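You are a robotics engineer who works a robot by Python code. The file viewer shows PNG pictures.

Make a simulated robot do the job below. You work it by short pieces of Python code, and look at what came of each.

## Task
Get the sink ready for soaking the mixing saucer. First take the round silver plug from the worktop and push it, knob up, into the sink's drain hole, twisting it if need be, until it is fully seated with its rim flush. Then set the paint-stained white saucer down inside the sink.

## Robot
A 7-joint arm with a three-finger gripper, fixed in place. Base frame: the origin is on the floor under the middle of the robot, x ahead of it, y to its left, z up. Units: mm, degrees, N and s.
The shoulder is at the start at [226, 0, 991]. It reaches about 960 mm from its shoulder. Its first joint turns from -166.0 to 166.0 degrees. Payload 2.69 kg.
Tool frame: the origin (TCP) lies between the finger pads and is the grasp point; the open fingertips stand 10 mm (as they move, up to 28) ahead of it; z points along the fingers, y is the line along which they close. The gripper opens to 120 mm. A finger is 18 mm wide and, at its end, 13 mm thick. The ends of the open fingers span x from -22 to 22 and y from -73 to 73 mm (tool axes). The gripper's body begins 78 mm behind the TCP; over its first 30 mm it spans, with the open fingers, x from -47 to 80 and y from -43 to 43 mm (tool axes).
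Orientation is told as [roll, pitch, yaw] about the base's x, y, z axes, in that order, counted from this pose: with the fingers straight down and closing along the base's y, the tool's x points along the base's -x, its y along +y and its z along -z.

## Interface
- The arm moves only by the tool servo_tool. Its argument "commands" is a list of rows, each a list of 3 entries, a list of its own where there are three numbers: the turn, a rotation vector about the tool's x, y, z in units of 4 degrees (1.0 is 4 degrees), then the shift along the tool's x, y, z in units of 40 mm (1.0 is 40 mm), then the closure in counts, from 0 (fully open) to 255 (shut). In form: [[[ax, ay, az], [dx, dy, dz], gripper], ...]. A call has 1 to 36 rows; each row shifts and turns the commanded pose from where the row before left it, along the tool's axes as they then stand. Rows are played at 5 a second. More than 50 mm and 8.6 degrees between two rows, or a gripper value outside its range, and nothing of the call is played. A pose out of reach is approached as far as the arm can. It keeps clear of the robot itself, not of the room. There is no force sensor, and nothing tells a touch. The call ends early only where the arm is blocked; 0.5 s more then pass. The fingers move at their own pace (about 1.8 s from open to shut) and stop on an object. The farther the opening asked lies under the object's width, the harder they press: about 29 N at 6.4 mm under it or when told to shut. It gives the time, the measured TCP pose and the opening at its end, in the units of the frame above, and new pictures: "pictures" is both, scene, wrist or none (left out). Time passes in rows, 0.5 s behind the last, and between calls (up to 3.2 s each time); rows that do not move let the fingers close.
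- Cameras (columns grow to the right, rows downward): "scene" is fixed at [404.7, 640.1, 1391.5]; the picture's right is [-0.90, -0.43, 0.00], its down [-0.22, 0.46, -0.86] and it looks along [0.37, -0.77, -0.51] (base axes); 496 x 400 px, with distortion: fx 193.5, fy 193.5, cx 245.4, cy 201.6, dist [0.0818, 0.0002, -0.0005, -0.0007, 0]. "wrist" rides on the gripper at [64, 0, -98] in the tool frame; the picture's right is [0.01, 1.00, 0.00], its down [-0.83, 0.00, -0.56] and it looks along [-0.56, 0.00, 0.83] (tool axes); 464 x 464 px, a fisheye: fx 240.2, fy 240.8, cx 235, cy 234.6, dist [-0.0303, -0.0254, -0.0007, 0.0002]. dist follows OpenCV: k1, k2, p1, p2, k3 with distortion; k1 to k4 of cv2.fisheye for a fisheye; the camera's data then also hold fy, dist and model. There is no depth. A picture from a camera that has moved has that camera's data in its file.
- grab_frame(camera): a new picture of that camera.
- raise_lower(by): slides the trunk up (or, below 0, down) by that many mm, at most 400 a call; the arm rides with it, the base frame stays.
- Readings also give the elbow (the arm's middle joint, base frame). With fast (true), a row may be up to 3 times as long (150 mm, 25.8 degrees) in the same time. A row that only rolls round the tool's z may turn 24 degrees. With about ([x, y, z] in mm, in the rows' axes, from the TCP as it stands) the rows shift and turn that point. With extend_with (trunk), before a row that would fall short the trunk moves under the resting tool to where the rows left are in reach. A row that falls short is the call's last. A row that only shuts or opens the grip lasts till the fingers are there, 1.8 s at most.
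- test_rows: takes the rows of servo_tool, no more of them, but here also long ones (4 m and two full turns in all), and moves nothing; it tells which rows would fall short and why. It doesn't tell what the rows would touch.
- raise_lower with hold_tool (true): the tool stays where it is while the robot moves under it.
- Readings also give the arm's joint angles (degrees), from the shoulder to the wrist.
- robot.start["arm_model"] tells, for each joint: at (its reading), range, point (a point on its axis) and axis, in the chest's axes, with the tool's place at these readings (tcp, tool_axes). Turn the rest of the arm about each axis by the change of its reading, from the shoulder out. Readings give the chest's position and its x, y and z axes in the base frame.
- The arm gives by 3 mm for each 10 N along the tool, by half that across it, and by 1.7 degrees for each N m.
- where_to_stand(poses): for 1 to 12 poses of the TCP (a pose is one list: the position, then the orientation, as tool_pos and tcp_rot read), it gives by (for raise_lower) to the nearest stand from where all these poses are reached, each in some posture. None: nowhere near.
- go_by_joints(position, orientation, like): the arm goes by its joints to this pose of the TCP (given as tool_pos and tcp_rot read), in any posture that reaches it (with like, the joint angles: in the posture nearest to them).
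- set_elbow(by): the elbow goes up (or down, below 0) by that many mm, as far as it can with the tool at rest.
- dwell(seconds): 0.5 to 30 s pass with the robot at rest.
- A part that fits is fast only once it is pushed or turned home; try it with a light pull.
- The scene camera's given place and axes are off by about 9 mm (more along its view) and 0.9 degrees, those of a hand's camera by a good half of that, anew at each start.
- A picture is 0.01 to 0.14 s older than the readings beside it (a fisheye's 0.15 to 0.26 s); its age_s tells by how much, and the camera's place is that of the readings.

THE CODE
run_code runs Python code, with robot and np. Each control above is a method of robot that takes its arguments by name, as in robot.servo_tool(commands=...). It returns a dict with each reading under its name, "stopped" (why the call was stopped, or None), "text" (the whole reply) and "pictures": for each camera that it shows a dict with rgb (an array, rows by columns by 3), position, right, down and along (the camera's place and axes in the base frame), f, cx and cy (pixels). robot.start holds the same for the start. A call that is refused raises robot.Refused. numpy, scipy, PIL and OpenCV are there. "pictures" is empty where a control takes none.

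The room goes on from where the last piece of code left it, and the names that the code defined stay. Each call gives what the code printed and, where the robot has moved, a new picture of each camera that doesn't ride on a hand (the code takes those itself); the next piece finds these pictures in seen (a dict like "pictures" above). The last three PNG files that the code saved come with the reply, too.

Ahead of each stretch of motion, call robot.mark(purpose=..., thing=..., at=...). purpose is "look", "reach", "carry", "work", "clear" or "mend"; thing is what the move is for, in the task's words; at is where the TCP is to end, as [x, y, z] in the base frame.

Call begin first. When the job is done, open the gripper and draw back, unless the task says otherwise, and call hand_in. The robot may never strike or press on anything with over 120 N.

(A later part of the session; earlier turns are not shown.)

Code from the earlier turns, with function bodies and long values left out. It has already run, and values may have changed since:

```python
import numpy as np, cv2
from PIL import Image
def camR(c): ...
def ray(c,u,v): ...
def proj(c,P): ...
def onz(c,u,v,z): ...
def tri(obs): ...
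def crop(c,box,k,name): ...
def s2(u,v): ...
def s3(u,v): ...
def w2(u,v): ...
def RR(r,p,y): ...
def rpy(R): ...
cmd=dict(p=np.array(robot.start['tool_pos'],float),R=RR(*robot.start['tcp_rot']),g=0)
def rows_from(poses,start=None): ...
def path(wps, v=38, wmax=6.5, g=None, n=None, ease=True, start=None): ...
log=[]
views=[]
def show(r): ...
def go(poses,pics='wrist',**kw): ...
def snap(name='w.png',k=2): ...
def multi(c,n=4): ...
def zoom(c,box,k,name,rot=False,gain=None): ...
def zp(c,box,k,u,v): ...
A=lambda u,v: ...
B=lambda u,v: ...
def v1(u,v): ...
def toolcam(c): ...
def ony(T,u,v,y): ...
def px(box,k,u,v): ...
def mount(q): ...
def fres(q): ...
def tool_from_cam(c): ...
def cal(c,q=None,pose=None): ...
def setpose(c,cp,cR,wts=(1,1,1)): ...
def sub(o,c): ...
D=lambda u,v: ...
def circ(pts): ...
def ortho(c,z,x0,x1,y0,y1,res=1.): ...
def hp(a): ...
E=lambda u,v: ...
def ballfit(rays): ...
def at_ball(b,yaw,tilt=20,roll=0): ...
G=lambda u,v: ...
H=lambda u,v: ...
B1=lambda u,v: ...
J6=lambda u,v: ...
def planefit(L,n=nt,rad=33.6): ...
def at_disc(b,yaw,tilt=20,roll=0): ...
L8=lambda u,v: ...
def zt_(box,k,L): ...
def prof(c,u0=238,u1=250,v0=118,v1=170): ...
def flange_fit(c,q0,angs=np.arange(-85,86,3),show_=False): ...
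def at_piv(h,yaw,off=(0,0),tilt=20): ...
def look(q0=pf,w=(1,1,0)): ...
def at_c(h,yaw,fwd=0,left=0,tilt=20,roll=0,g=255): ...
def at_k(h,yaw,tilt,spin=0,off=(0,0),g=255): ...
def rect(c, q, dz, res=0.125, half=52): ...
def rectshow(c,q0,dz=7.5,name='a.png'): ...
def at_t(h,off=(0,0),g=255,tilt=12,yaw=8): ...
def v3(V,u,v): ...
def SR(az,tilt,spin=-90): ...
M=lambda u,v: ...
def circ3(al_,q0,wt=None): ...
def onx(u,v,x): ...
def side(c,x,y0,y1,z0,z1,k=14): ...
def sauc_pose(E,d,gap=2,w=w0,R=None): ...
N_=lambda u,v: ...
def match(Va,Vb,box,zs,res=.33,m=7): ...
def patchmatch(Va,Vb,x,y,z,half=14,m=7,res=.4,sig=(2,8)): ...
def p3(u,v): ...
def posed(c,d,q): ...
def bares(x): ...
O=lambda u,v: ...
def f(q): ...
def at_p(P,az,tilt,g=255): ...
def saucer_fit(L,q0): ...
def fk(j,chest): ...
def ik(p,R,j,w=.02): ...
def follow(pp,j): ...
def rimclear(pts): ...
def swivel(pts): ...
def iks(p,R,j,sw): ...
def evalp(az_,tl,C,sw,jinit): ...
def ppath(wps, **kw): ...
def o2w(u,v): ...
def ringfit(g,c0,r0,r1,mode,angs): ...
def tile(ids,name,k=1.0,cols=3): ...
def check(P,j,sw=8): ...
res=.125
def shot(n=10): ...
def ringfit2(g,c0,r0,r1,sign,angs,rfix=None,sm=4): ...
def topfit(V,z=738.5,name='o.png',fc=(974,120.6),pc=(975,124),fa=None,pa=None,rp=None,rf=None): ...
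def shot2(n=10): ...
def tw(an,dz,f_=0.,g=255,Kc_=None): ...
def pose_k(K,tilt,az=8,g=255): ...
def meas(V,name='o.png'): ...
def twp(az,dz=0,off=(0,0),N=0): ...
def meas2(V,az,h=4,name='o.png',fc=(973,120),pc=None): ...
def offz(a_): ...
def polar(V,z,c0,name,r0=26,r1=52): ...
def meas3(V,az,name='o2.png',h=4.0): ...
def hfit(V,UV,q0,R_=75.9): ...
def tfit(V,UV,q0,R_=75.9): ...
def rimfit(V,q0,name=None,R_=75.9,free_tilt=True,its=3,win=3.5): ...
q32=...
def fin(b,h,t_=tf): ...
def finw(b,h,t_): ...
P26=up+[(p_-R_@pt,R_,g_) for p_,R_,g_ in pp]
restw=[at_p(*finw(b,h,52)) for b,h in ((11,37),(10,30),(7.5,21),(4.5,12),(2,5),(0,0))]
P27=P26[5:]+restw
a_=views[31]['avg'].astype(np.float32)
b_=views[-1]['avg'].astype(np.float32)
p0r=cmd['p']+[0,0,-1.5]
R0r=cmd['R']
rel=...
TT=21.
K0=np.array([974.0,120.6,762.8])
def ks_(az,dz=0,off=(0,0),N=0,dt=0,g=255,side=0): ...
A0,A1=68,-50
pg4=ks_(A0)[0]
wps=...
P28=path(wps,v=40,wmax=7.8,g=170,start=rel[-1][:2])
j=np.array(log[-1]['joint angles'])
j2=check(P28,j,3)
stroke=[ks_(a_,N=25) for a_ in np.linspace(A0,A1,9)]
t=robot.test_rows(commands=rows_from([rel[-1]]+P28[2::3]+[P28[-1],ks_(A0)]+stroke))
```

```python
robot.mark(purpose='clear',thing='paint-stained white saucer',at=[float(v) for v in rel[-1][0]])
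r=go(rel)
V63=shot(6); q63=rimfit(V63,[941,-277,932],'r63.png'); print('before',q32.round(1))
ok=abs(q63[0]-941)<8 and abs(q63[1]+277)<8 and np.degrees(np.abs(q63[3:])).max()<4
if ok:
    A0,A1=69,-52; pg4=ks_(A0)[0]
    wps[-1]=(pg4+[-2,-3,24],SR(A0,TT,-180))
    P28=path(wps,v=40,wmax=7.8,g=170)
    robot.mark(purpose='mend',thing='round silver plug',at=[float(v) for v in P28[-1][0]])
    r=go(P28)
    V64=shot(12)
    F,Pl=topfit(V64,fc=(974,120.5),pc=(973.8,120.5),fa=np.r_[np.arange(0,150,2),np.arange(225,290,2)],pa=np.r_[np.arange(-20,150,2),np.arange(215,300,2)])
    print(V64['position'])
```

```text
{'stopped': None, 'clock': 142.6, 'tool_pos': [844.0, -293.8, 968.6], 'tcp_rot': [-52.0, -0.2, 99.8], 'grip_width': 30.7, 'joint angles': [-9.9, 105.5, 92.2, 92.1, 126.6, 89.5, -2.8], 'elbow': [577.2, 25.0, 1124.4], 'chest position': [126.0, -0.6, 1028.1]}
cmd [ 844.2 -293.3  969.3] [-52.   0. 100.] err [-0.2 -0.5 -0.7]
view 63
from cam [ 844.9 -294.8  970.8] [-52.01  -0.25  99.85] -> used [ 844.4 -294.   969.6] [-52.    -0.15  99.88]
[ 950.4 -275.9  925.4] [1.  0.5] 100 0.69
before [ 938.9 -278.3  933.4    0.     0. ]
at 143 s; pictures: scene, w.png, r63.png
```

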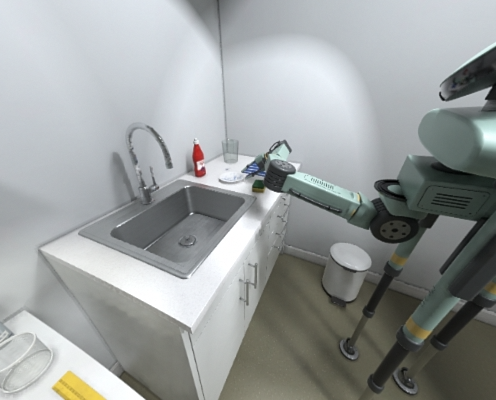

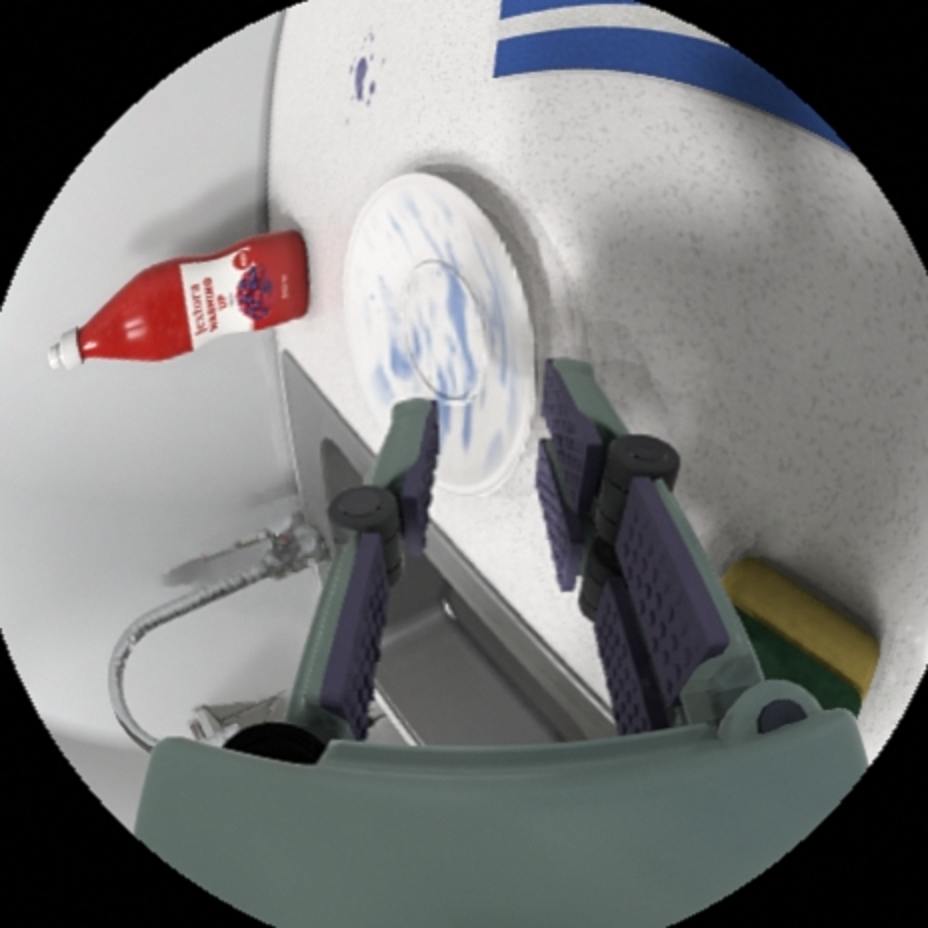

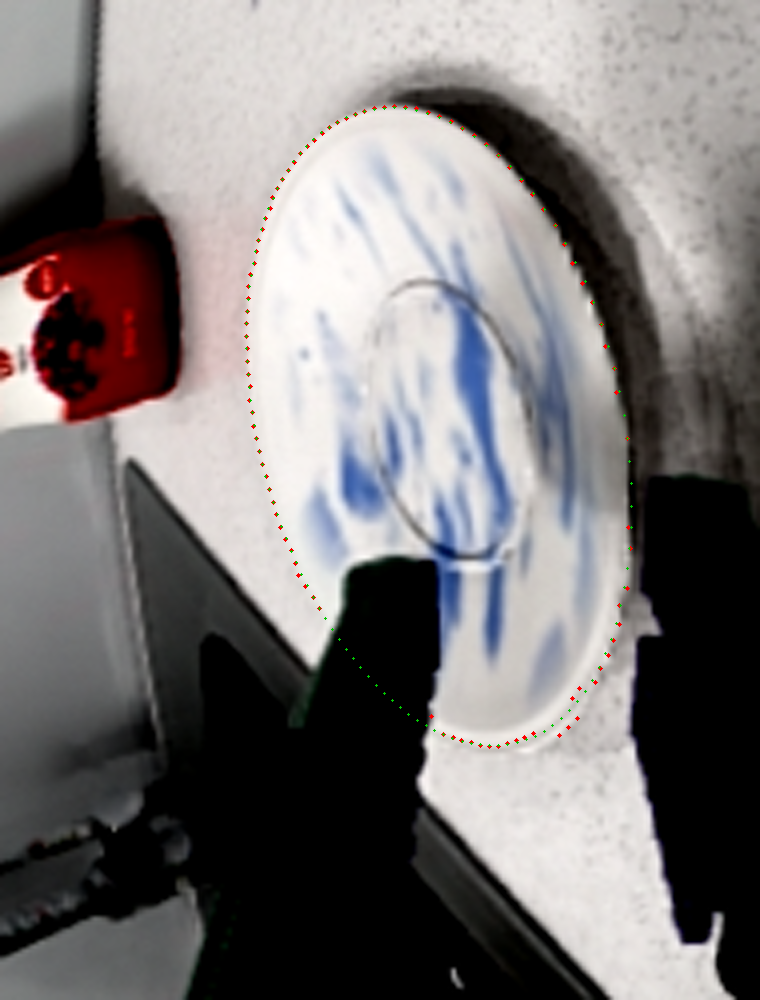

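```python
A0,A1=69,-52; pg4=ks_(A0)[0]
wps[-1]=(pg4+[-2,-3,24],SR(A0,TT,-180))
P28=path(wps,v=40,wmax=7.8,g=170)
t=robot.test_rows(commands=rows_from(P28)); print(t['text'])
robot.mark(purpose='mend',thing='round silver plug',at=[float(v) for v in P28[-1][0]])
r=go(P28)
V64=shot(12)
F,Pl=topfit(V64,fc=(974,120.5),pc=(973.8,120.5),fa=np.r_[np.arange(0,150,2),np.arange(225,290,2)],pa=np.r_[np.arange(-20,150,2),np.arange(215,300,2)])
print(V64['position'])
```

```text
every row is in reach
{'stopped': None, 'clock': 147.5, 'tool_pos': [966.2, 108.4, 806.4], 'tcp_rot': [-0.2, 21.0, -111.3], 'grip_width': 40.6, 'joint angles': [-18.0, 86.3, 77.8, 31.9, 123.0, 90.4, -81.3], 'elbow': [575.9, 77.4, 1012.5], 'chest position': [126.9, -0.0, 1029.0]}
cmd [969.2 110.2 807.3] [   0.   21. -111.] err [-3.  -1.8 -0.9]
view 64
from cam [966.  109.2 807. ] [  -0.22   20.82 -111.1 ] -> used [967.1 109.3 806.9] [  -0.14   20.94 -111.13]
flange (array([974.06, 120.91,  46.15]), 106, np.float64(0.36)) plug (array([974.21, 121.21,  34.64]), 128, np.float64(0.49)) off [0.15 0.3 ]
[972.18956499 139.65912238 923.24931273]
at 148 s; pictures: scene, w.png, o.png
```

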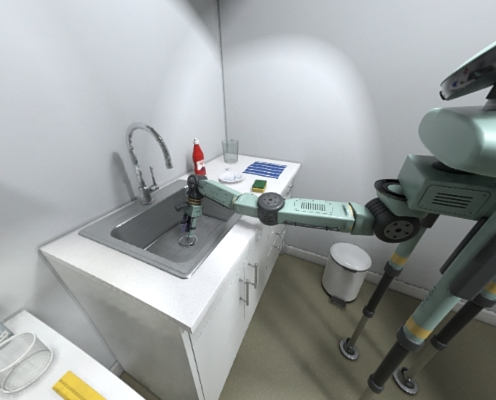

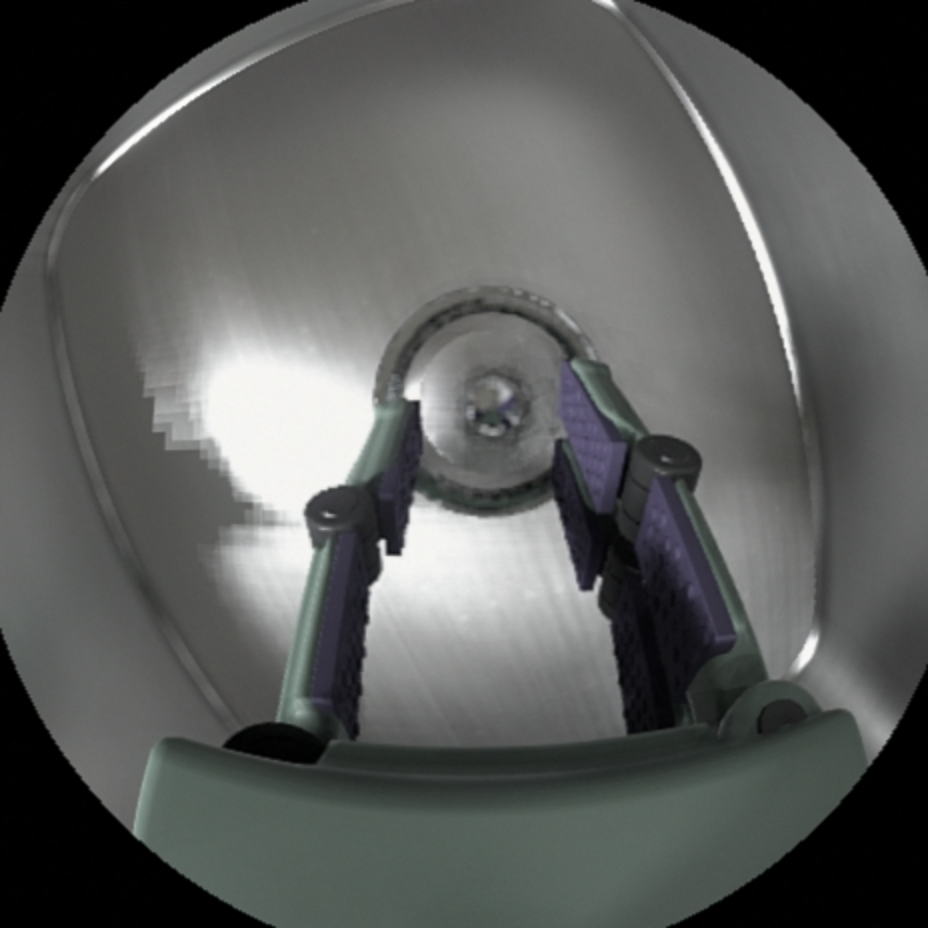

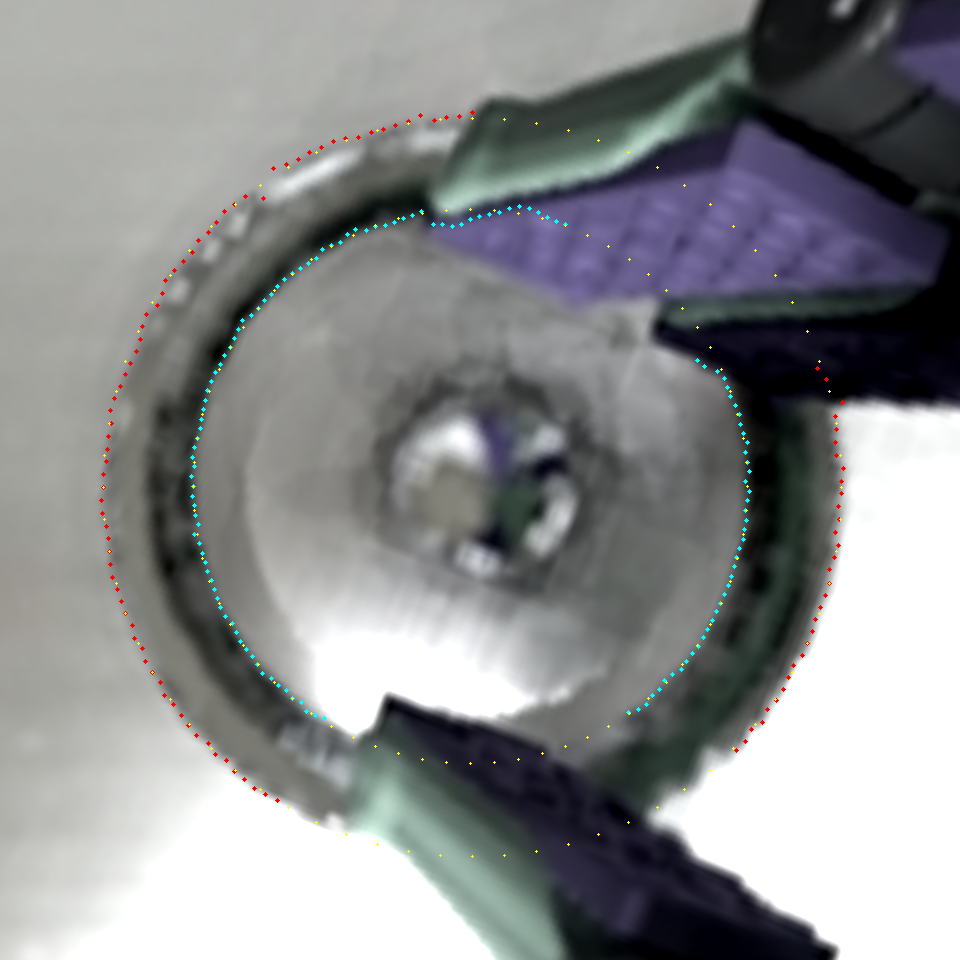

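```python
def flg(V,az):
    fa=np.arange(-76,118,2)+az-8
    g=ortho(V,738.5,915,1035,60,180,.125).mean(2); out=[]
    for dx in(-2.5,0,2.5):
        for dy in (-2.5,0,2.5):
            try: out.append(ringfit2(g,(973.7+dx,120.8+dy),44.3,47.7,1,fa))
            except Exception: pass
    F=min(out,key=lambda f_:f_[2]+abs(f_[0][2]-46)*.3+(len(fa)-f_[1])*.02)
    cz=V['position']; sc_=46.0/F[0][2]; zf=cz[2]-(cz[2]-738.5)*sc_; return np.r_[cz[:2]+(F[0][:2]-cz[:2])*sc_,zf],F
def plugfit(V,az,z,c0):
    g=ortho(V,z,915,1035,60,180,.125).mean(2)
    return ringfit2(g,c0,32.3,35.5,-1,np.r_[np.arange(-24,60,2),np.arange(176,200,2)]+az-8,33.8)
def meas4(az,newgrip=False,name='o.png',n=10):
    global Dg
    V=shot2(n); c=views[-1]; Fc,F=flg(V,az)
    if newgrip:
        c0=(c['p']+c['R']@np.array([0,0,22.]))[:2]
        Pp=min((plugfit(V,az,Fc[2]+4.2,c0+[dx,dy]) for dx in(-1.5,0,1.5) for dy in(-1.5,0,1.5)),key=lambda f_:f_[2]+(54-f_[1])*.02)
        Dg=c['R'].T@(np.r_[Pp[0][:2],Fc[2]+4.2]-c['p']); print('Dg',Dg.round(2))
    D=c['p']+c['R']@Dg; Pp=plugfit(V,az,D[2],D[:2])
    om=D[:2]-Fc[:2]; of=Pp[0][:2]-Fc[:2]; u=np.array([np.cos(np.radians(az)),np.sin(np.radians(az))]); l=np.array([-u[1],u[0]])
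    print(f'az {az}: flange r {F[0][2]} rms {F[2]} | rim over flange {D[2]-Fc[2]:.2f} | offset model {om.round(2)} fit {of.round(2)} ({Pp[1]},{Pp[2]}) | fwd {of@u:.2f} left {of@l:.2f}')
    o=ortho(V,D[2],915,1035,60,180,.125); im=np.clip((o-30)*1.6,0,255).astype(np.uint8).copy(); cz=V['position']; k_=(cz[2]-D[2])/(cz[2]-738.5)
    for p_ in F[3]:
        p_=cz[:2]+(p_-cz[:2])*k_; cv2.circle(im,(int((180-p_[1])/res),int((1035-p_[0])/res)),2,(255,0,0),-1)
    for p_ in Pp[3]: cv2.circle(im,(int((180-p_[1])/res),int((1035-p_[0])/res)),2,(0,255,255),-1)
    Image.fromarray(im).resize((640,640)).save(name); return (om+of)/2,D[2]-Fc[2]
oA=np.array([1.2,.9])
pg4,Rg4,_=ks_(A0,off=oA)
P29=path([(pg4,Rg4)],v=9,wmax=3,g=178)+[(pg4,Rg4,255)]
r=go(P29)
m=meas4(A0,True)
```

```text
{'stopped': None, 'clock': 149.8, 'tool_pos': [973.0, 113.0, 781.4], 'tcp_rot': [-0.2, 21.0, -111.4], 'grip_width': 20.2, 'joint angles': [-14.6, 85.3, 78.2, 24.1, 123.2, 86.3, -78.4], 'elbow': [585.8, 57.2, 1004.6], 'chest position': [126.9, -0.0, 1029.0]}
cmd [972.4 114.1 783.3] [   0.   21. -111.] err [ 0.6 -1.1 -1.9]
view 65
from cam [972.5 112.5 782.3] [  -0.23   20.88 -111.28] -> used [972.7 112.8 781.9] [  -0.22   20.94 -111.34]
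Dg [-6.61  0.36 38.62]
az 69: flange r 46.21 rms 0.4 | rim over flange 4.20 | offset model [ 2.79 -0.18] fit [ 2.79 -0.18] (54,0.27) | fwd 0.83 left -2.66
at 150 s; pictures: scene, w.png, o.png
```

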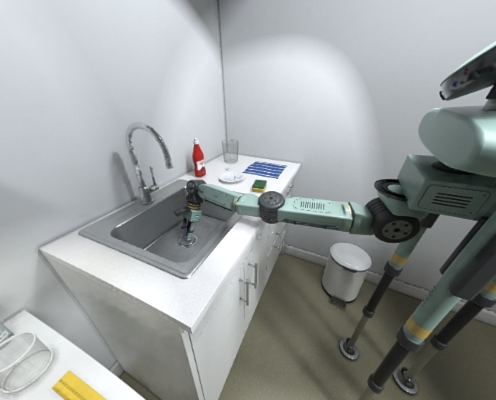

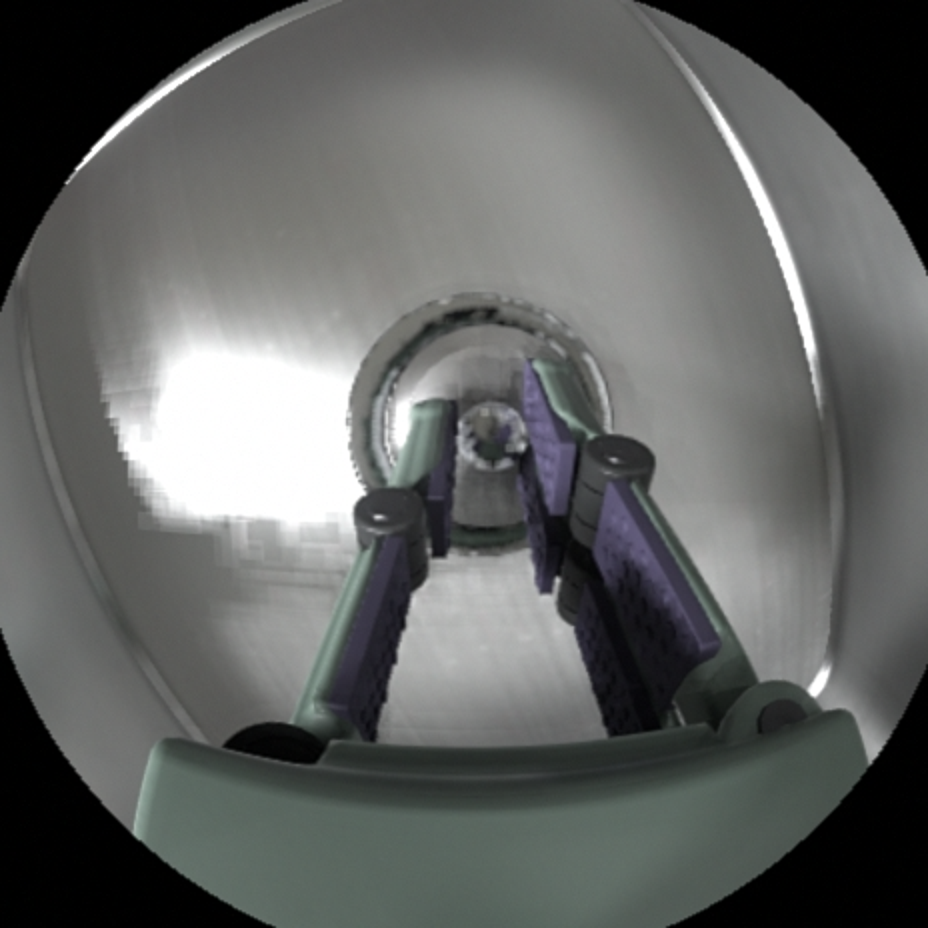

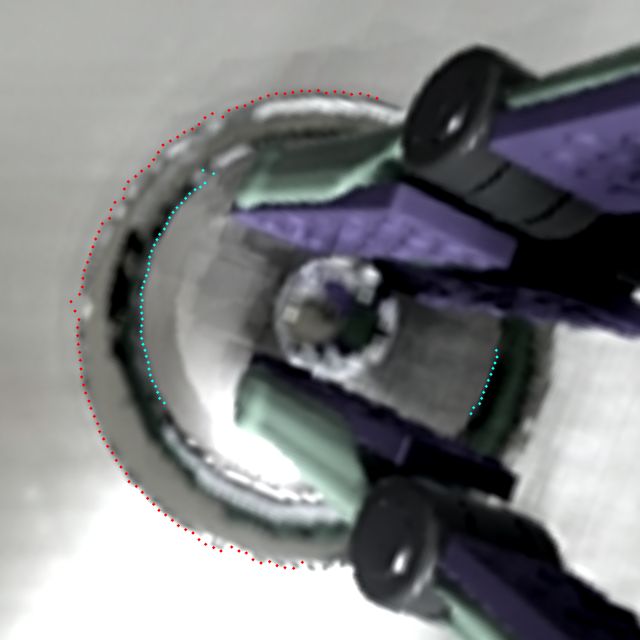

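```python
def bo(az): return np.array([np.interp(az,[-52,-41,8,57,69],[.8,.65,-.3,-.7,-1.6]),np.interp(az,[-52,-41,8,57,69],[-.5,-.45,0,.6,1.0])])
def seg(a0,a1,c0,c1,N=25,step=6.8,ramp=2):
    n=int(np.ceil(abs(a1-a0)/step)); out=[]
    for i in range(1,n+1):
        az=a0+(a1-a0)*i/n; w=min(1,i/ramp); cc=np.array(c0)*(1-w)+np.array(c1)*w   # (forward, left) correction in the hand's frame
        u=np.array([np.cos(np.radians(az)),np.sin(np.radians(az))])
        out.append(ks_(az,off=bo(az)+u*cc[0],N=N,side=cc[1]))
    return out
cc=np.array([0,1.0])
P30=[ks_(A0,-.5,bo(A0)),ks_(A0,0,bo(A0),8),ks_(A0,0,bo(A0),18),ks_(A0-2,0,bo(A0),25)]+seg(A0-2,29,(0,0),cc)
robot.mark(purpose='work',thing='round silver plug',at=[float(v) for v in ks_(A1)[0]])
r=go(P30)
m=meas4(29)
```

```text
{'stopped': None, 'clock': 152.3, 'tool_pos': [968.5, 115.0, 781.1], 'tcp_rot': [0.6, 21.0, -150.7], 'grip_width': 20.2, 'joint angles': [-32.8, 80.6, 77.2, 54.1, 120.8, 80.5, -49.5], 'elbow': [546.0, 166.5, 981.1], 'chest position': [125.2, -1.3, 1030.5]}
cmd [967.4 118.6 776.3] [   0.   21. -151.] err [ 1.1 -3.6  4.8]
view 66
from cam [968.5 115.5 781. ] [   0.39   20.98 -150.72] -> used [968.5 115.3 781. ] [   0.49   20.99 -150.71]
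az 29: flange r 46.17 rms 0.27 | rim over flange 3.53 | offset model [ 2.17 -1.25] fit [ 1.86 -0.97] (54,0.33) | fwd 1.16 left -1.75
at 152 s; pictures: scene, w.png, o.png
```

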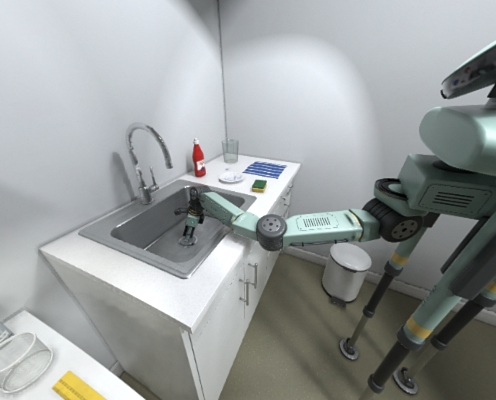

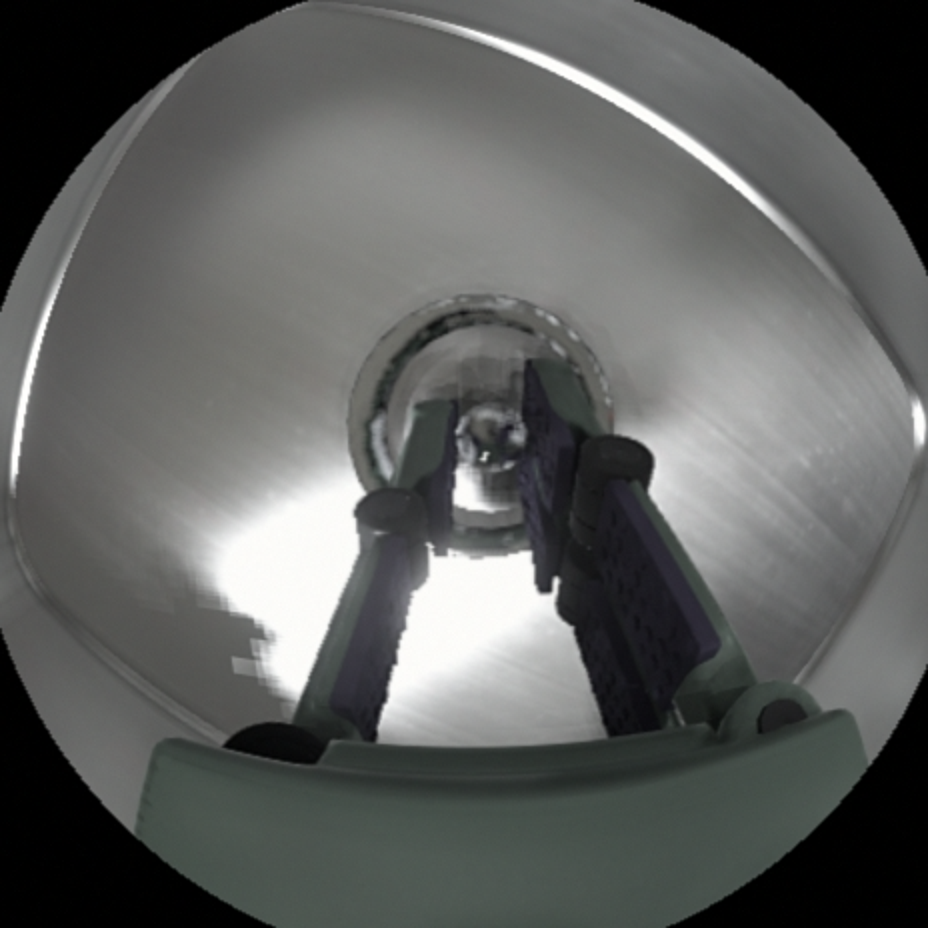

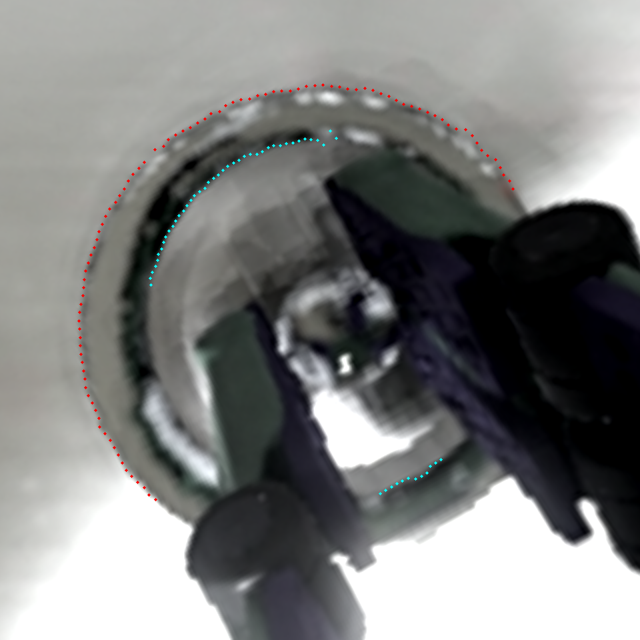

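```python
c1=np.array([-1.0,2.9])
r=go(seg(29,-11,cc,c1)); cc=c1
m=meas4(-11)
```

```text
{'stopped': None, 'clock': 154.0, 'tool_pos': [966.9, 122.2, 780.9], 'tcp_rot': [0.4, 21.2, 169.1], 'grip_width': 20.2, 'joint angles': [-38.0, 79.4, 74.7, 53.8, 108.1, 74.7, -2.7], 'elbow': [526.8, 193.6, 978.2], 'chest position': [125.2, -1.3, 1030.5]}
cmd [967.3 124.7 776.3] [  0.  21. 169.] err [-0.4 -2.5  4.6]
view 67
from cam [966.7 122.6 780.4] [  0.4   21.06 169.17] -> used [966.8 122.4 780.7] [  0.4   21.13 169.13]
az -11: flange r 45.78 rms 0.23 | rim over flange 4.53 | offset model [0.89 0.37] fit [0.81 0.89] (54,0.34) | fwd 0.63 left 1.03
at 154 s; pictures: scene, w.png, o.png
```

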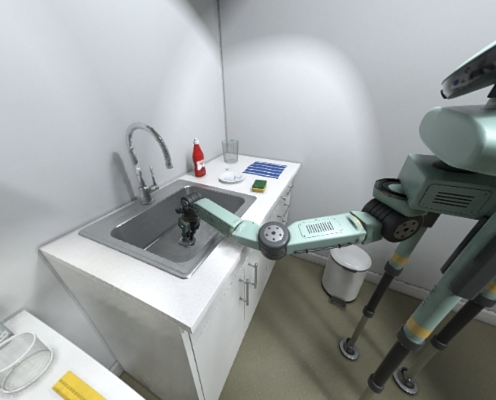

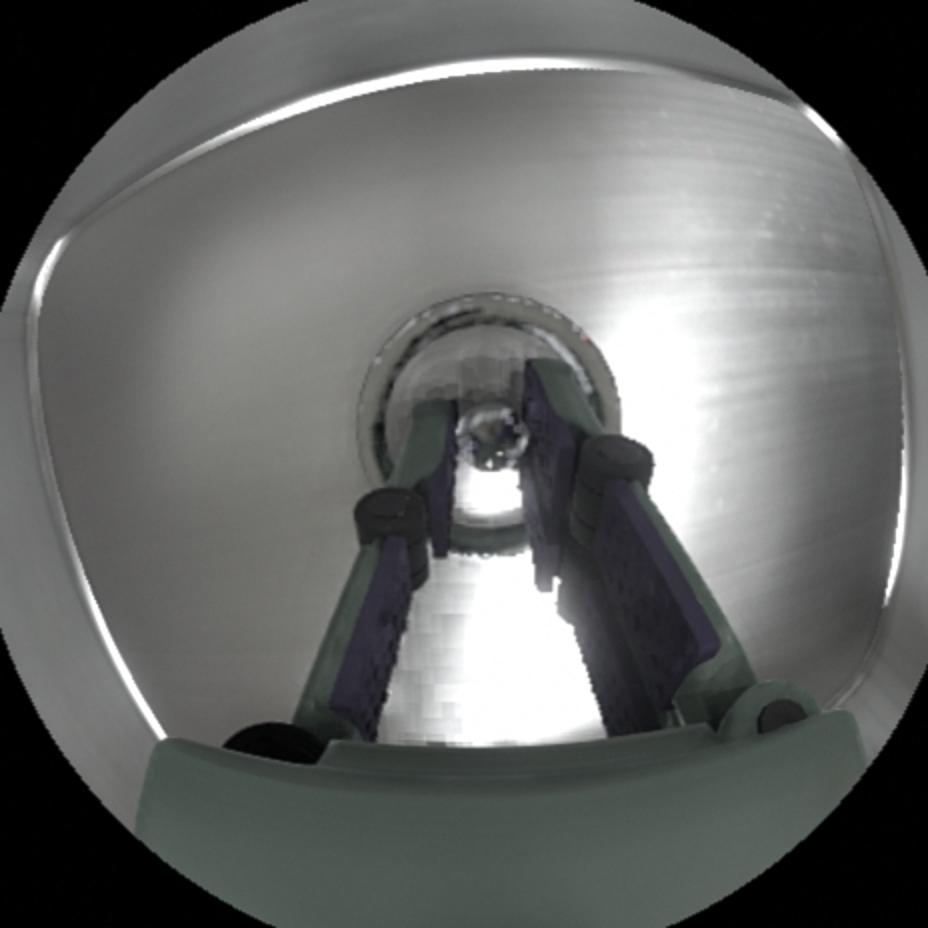

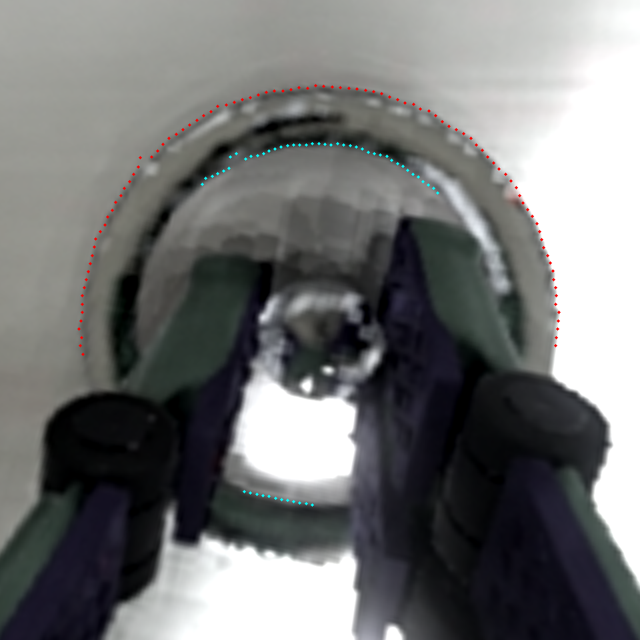

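```python
c1=np.array([-1.7,2.4])
P31=seg(-11,A1,cc,c1,N=33); cc=c1
r=go(P31); m=meas4(A1,name='o1.png')
def unload(az,cc,N0=33,lift=2.0):
    u=np.array([np.cos(np.radians(az)),np.sin(np.radians(az))])
    return [ks_(az,dz,bo(az)+u*cc[0]*w,N_,side=cc[1]*w) for dz,N_,w in ((0,N0*.6,.7),(0,N0*.25,.35),(0,0,0),(-lift,0,0))]
r=go(unload(A1,cc)); m=meas4(A1,name='o2.png')
```

```text
{'stopped': None, 'clock': 155.7, 'tool_pos': [971.6, 124.3, 781.1], 'tcp_rot': [0.9, 21.2, 128.4], 'grip_width': 20.2, 'joint angles': [-23.9, 84.1, 68.8, 18.1, 93.2, 80.7, 60.1], 'elbow': [567.7, 115.3, 1009.1], 'chest position': [124.8, -1.5, 1030.6]}
cmd [971.9 127.7 774.1] [ -0.  21. 128.] err [-0.3 -3.4  7. ]
view 68
from cam [971.6 122.9 781. ] [  0.71  21.16 128.39] -> used [971.6 123.6 781.1] [  0.8   21.18 128.39]
az -52: flange r 46.12 rms 0.21 | rim over flange 3.75 | offset model [ 1.5  -2.89] fit [ 1.68 -2.05] (54,0.46) | fwd 2.65 left 0.06
{'stopped': None, 'clock': 156.9, 'tool_pos': [969.6, 125.3, 785.0], 'tcp_rot': [0.2, 20.8, 127.8], 'grip_width': 20.2, 'joint angles': [-26.1, 83.8, 69.3, 22.6, 93.8, 80.9, 58.1], 'elbow': [562.8, 129.4, 1005.4], 'chest position': [127.3, -0.1, 1030.3]}
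cmd [969.9 126.3 785.3] [ -0.  21. 128.] err [-0.3 -1.  -0.3]
view 69
from cam [972.4 126.2 784.4] [6.0000e-02 2.0700e+01 1.2791e+02] -> used [971.  125.7 784.7] [  0.13  20.75 127.86]
az -52: flange r 46.44 rms 0.48 | rim over flange 6.20 | offset model [1.16 0.02] fit [1.32 0.6 ] (54,0.27) | fwd 0.34 left 1.41
at 157 s; pictures: scene, o1.png, w.png, o2.png
```

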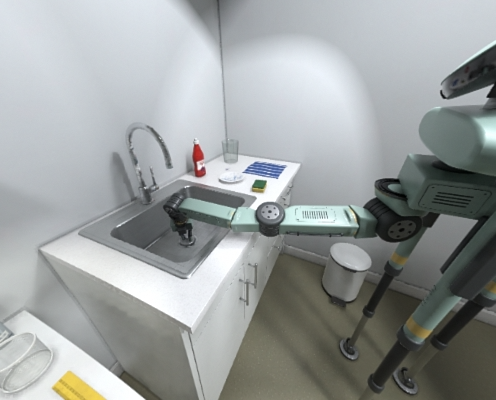

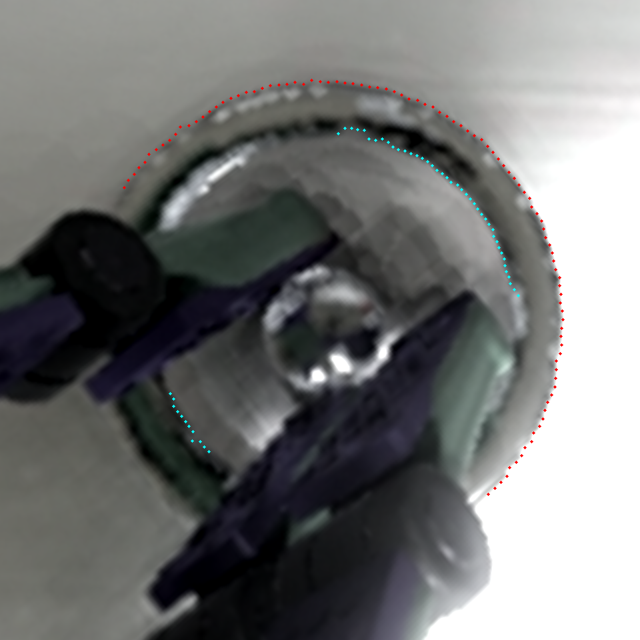

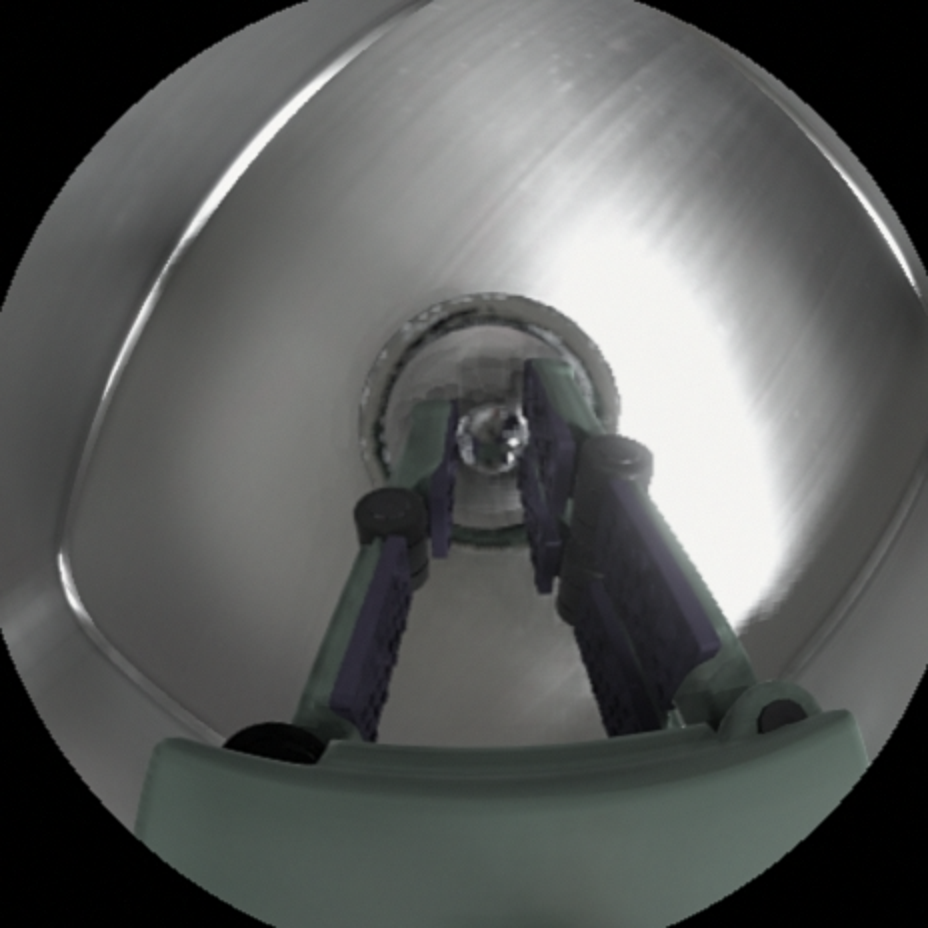

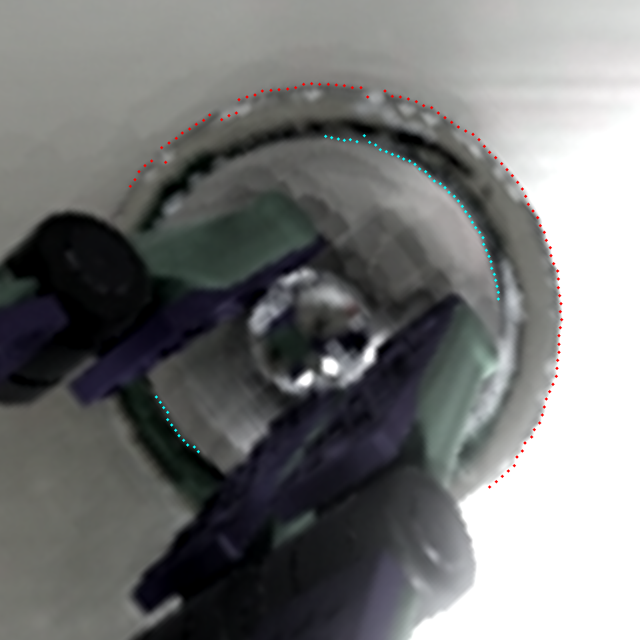

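```python
def regrip(corr,oA,gopen=178):
    o_=bo(A1)-corr
    P=[ks_(A1,-.3,o_),ks_(A1,1.2,o_),ks_(A1,1.2,o_,g=gopen)]
    azs=A1+(A0-A1)*np.cumsum([.5,.85]+[1]*12+[.85,.5])/14.7
    P+=[ks_(a_,-1.5 if i<len(azs)-1 else 0,bo(a_) if i<len(azs)-2 else oA,g=gopen) for i,a_ in enumerate(azs)]
    P+=[ks_(A0,0,oA,g=255)]
    return P
P32=regrip(m[0],np.array([-1.0,.9]))
t=robot.test_rows(commands=rows_from(P32)); print(t['text'])
robot.mark(purpose='work',thing='round silver plug',at=[float(v) for v in P32[-1][0]])
r=go(P32); m=meas4(A0,True)
```

```text
every row is in reach
{'stopped': None, 'clock': 162.1, 'tool_pos': [969.1, 113.5, 782.8], 'tcp_rot': [0.1, 21.0, -111.0], 'grip_width': 20.5, 'joint angles': [-16.7, 84.6, 78.2, 28.6, 123.6, 87.4, -80.6], 'elbow': [579.3, 69.8, 1003.9], 'chest position': [127.3, -0.1, 1030.0]}
cmd [970.2 114.1 783.3] [   0.   21. -111.] err [-1.1 -0.6 -0.5]
view 70
from cam [969.3 112.3 782.4] [-6.0000e-02  2.0980e+01 -1.1104e+02] -> used [969.2 112.9 782.6] [ 2.0000e-02  2.0990e+01 -1.1102e+02]
Dg [-7.85 -0.1  38.16]
az 69: flange r 46.42 rms 0.3 | rim over flange 4.20 | offset model [-1.2  -1.52] fit [-1.21 -1.52] (54,0.21) | fwd -1.85 left 0.59
at 162 s; pictures: scene, w.png, o.png
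```

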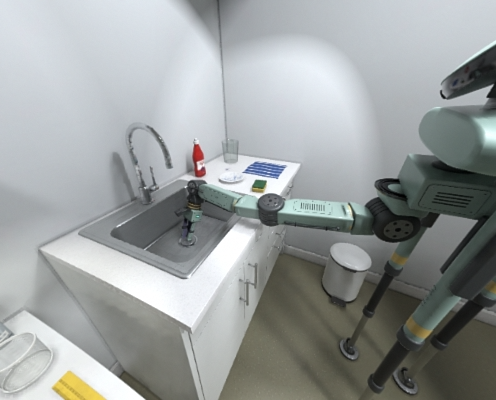

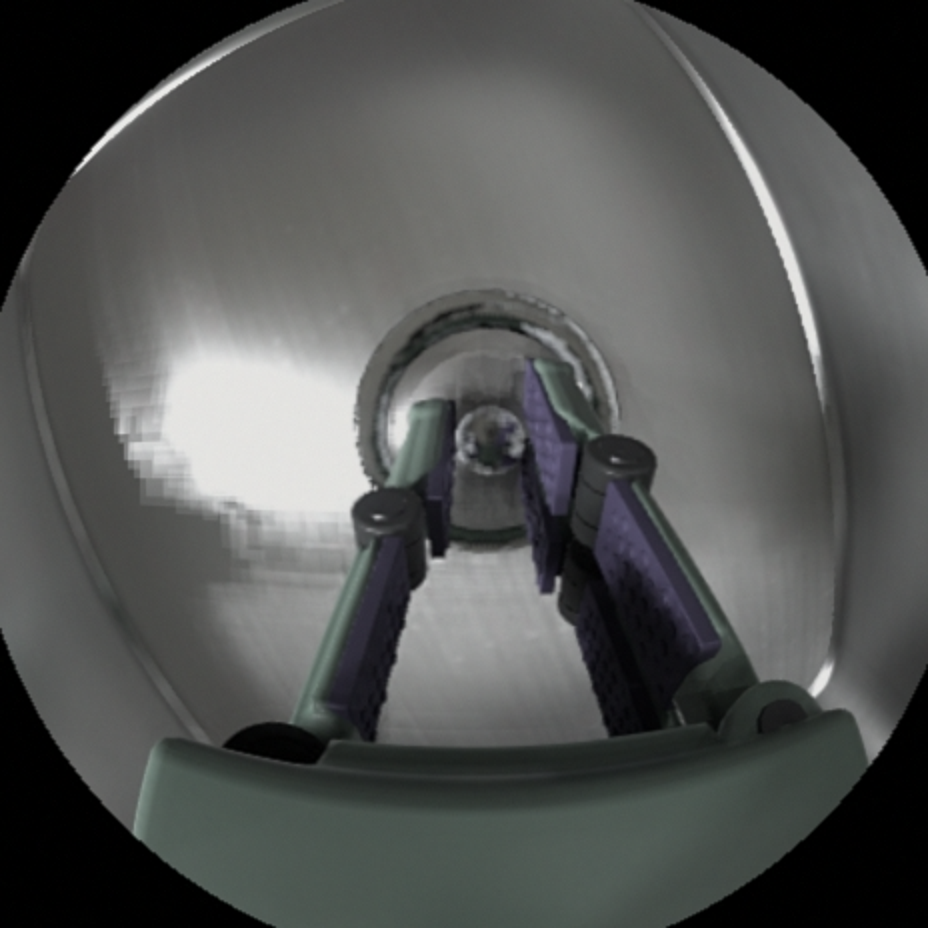

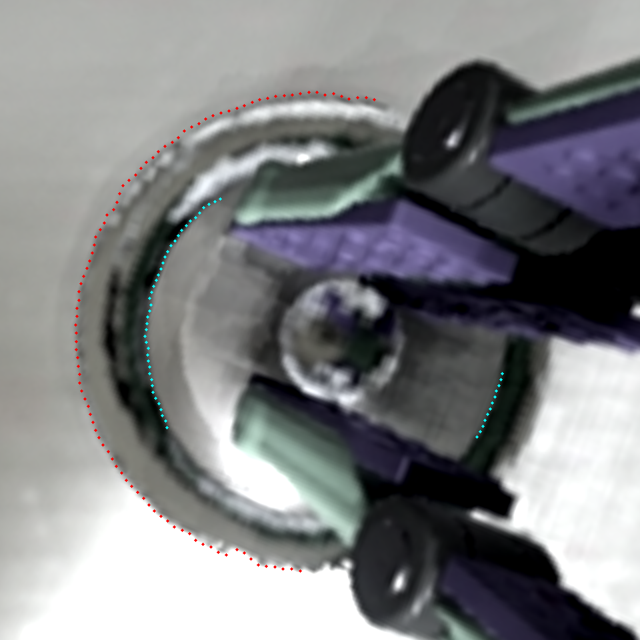

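```python
oS=np.array([-1.0,.9])+np.array([.9,1.4])
uA=np.array([np.cos(np.radians(A0)),np.sin(np.radians(A0))]); lA=np.array([-uA[1],uA[0]])
c0=np.array([(oS-bo(A0))@uA,(oS-bo(A0))@lA]); c1=np.array([0.0,2.3])
P33=[ks_(A0,-.5,oS),ks_(A0,0,oS,10),ks_(A0,0,oS,22),ks_(A0-2,0,oS,31)]+seg(A0-2,29,c0,c1,N=31,ramp=3); cc=c1
robot.mark(purpose='work',thing='round silver plug',at=[float(v) for v in ks_(A1)[0]])
r=go(P33); m=meas4(29,name='o1.png')
def hand(v,az):
    u=np.array([np.cos(np.radians(az)),np.sin(np.radians(az))]); return np.array([v@u,v@[-u[1],u[0]]])
if m[1]>2.6 and np.linalg.norm(m[0])<4:
    c1=cc-hand(m[0],29)*.9+[-.4,-.5]
    r=go(seg(29,-11,cc,c1,N=31)); cc=c1; m=meas4(-11,name='o2.png')
print(cc)
```

```text
{'stopped': None, 'clock': 164.5, 'tool_pos': [968.3, 119.3, 779.7], 'tcp_rot': [0.6, 21.3, -150.4], 'grip_width': 20.9, 'joint angles': [-33.5, 81.4, 79.0, 54.5, 119.2, 79.5, -50.3], 'elbow': [545.1, 168.9, 984.9], 'chest position': [125.5, 0.8, 1031.0]}
cmd [967.  119.9 774.6] [   0.   21. -151.] err [ 1.3 -0.6  5.1]
view 71
from cam [969.6 119.  780.8] [   0.75   21.27 -150.33] -> used [968.9 119.2 780.2] [   0.68   21.29 -150.37]
az 29: flange r 45.99 rms 0.25 | rim over flange 3.36 | offset model [0.38 0.96] fit [0.13 1.17] (54,0.36) | fwd 0.69 left 0.96
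{'stopped': None, 'clock': 166.0, 'tool_pos': [968.0, 120.6, 779.8], 'tcp_rot': [0.9, 21.3, 169.3], 'grip_width': 20.2, 'joint angles': [-38.0, 80.0, 75.3, 53.8, 107.1, 74.4, -3.0], 'elbow': [526.5, 193.7, 975.6], 'chest position': [125.0, 0.4, 1027.5]}
cmd [967.2 122.9 774.6] [  0.  21. 169.] err [ 0.8 -2.3  5.2]
view 72
from cam [966.4 119.5 781.1] [  0.92  21.29 169.41] -> used [967.2 120.1 780.4] [  0.91  21.3  169.35]
az -11: flange r 45.8 rms 0.36 | rim over flange 4.22 | offset model [-0.21 -1.17] fit [-0.05 -0.83] (54,0.47) | fwd 0.11 left -0.82
[-1.0682922   1.07312489]
at 166 s; pictures: scene, o1.png, w.png, o2.png
```

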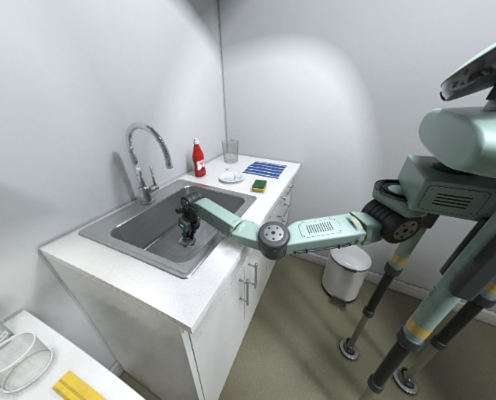

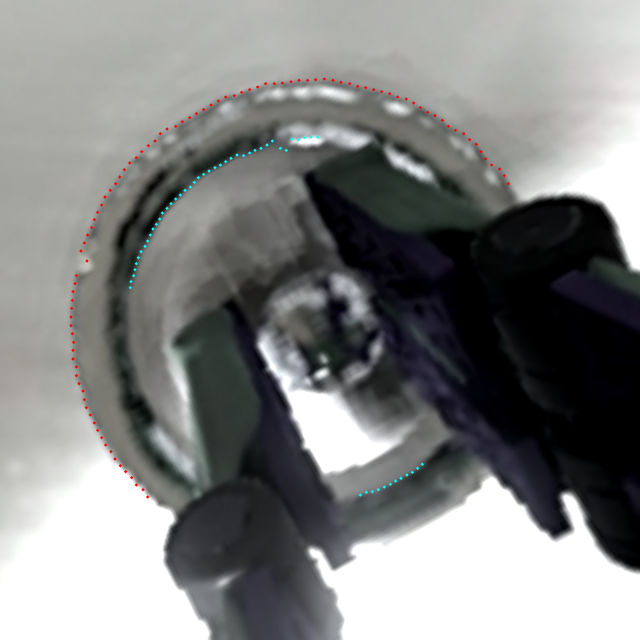

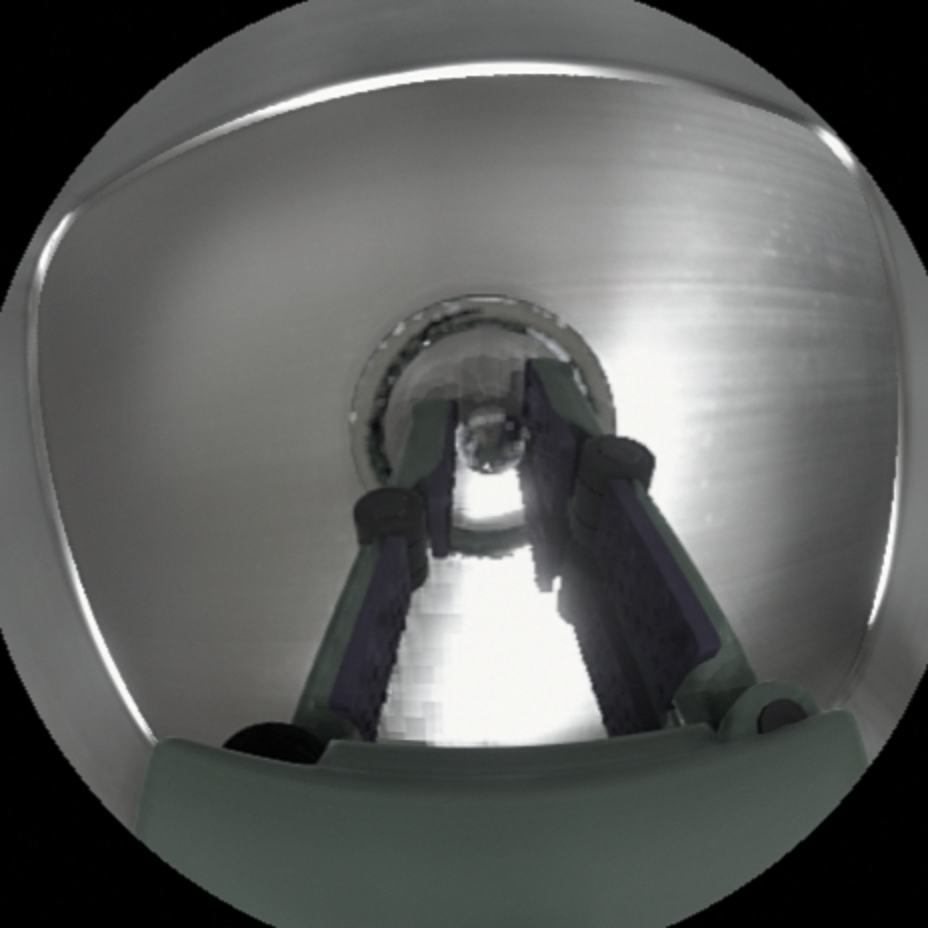

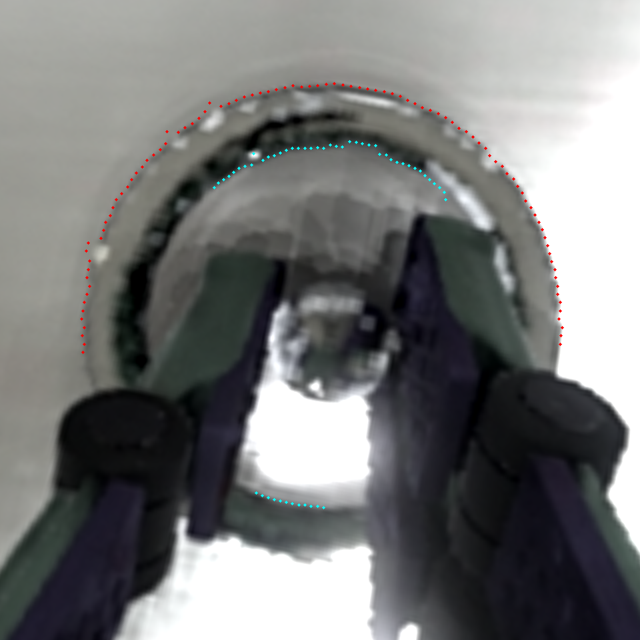

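```python
c1=np.array([-3.2,1.9])
r=go(seg(-11,A1,cc,c1,N=33,ramp=5)); cc=c1; m=meas4(A1,name='o1.png')
r=go(unload(A1,cc)); m=meas4(A1,name='o2.png')
```

```text
{'stopped': None, 'clock': 167.7, 'tool_pos': [970.1, 124.4, 781.0], 'tcp_rot': [0.8, 21.3, 128.7], 'grip_width': 20.2, 'joint angles': [-24.8, 84.2, 69.5, 19.7, 92.5, 80.9, 59.2], 'elbow': [565.9, 123.2, 1002.3], 'chest position': [124.8, 0.4, 1027.5]}
cmd [970.6 128.6 774.1] [ -0.  21. 128.] err [-0.5 -4.2  6.9]
view 73
from cam [970.  124.5 782.1] [  0.88  21.23 128.67] -> used [970.  124.4 781.5] [  0.84  21.26 128.69]
az -52: flange r 46.11 rms 0.32 | rim over flange 4.26 | offset model [0.18 0.2 ] fit [0.66 0.34] (54,0.27) | fwd 0.14 left 0.73
{'stopped': None, 'clock': 168.8, 'tool_pos': [971.1, 126.1, 784.6], 'tcp_rot': [0.3, 20.9, 128.3], 'grip_width': 20.2, 'joint angles': [-25.8, 84.4, 69.9, 21.8, 93.0, 81.0, 58.3], 'elbow': [564.2, 125.7, 1002.7], 'chest position': [126.1, -0.1, 1027.6]}
cmd [969.9 126.3 785.3] [ -0.  21. 128.] err [ 1.2 -0.2 -0.7]
view 74
from cam [971.3 126.1 784. ] [  0.2   20.88 128.  ] -> used [971.2 126.1 784.3] [  0.25  20.89 128.15]
az -52: flange r 46.62 rms 0.61 | rim over flange 5.21 | offset model [0.79 2.01] fit [1.13 1.78] (54,0.19) | fwd -0.71 left 1.98
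at 169 s; pictures: scene, o1.png, w.png, o2.png
```

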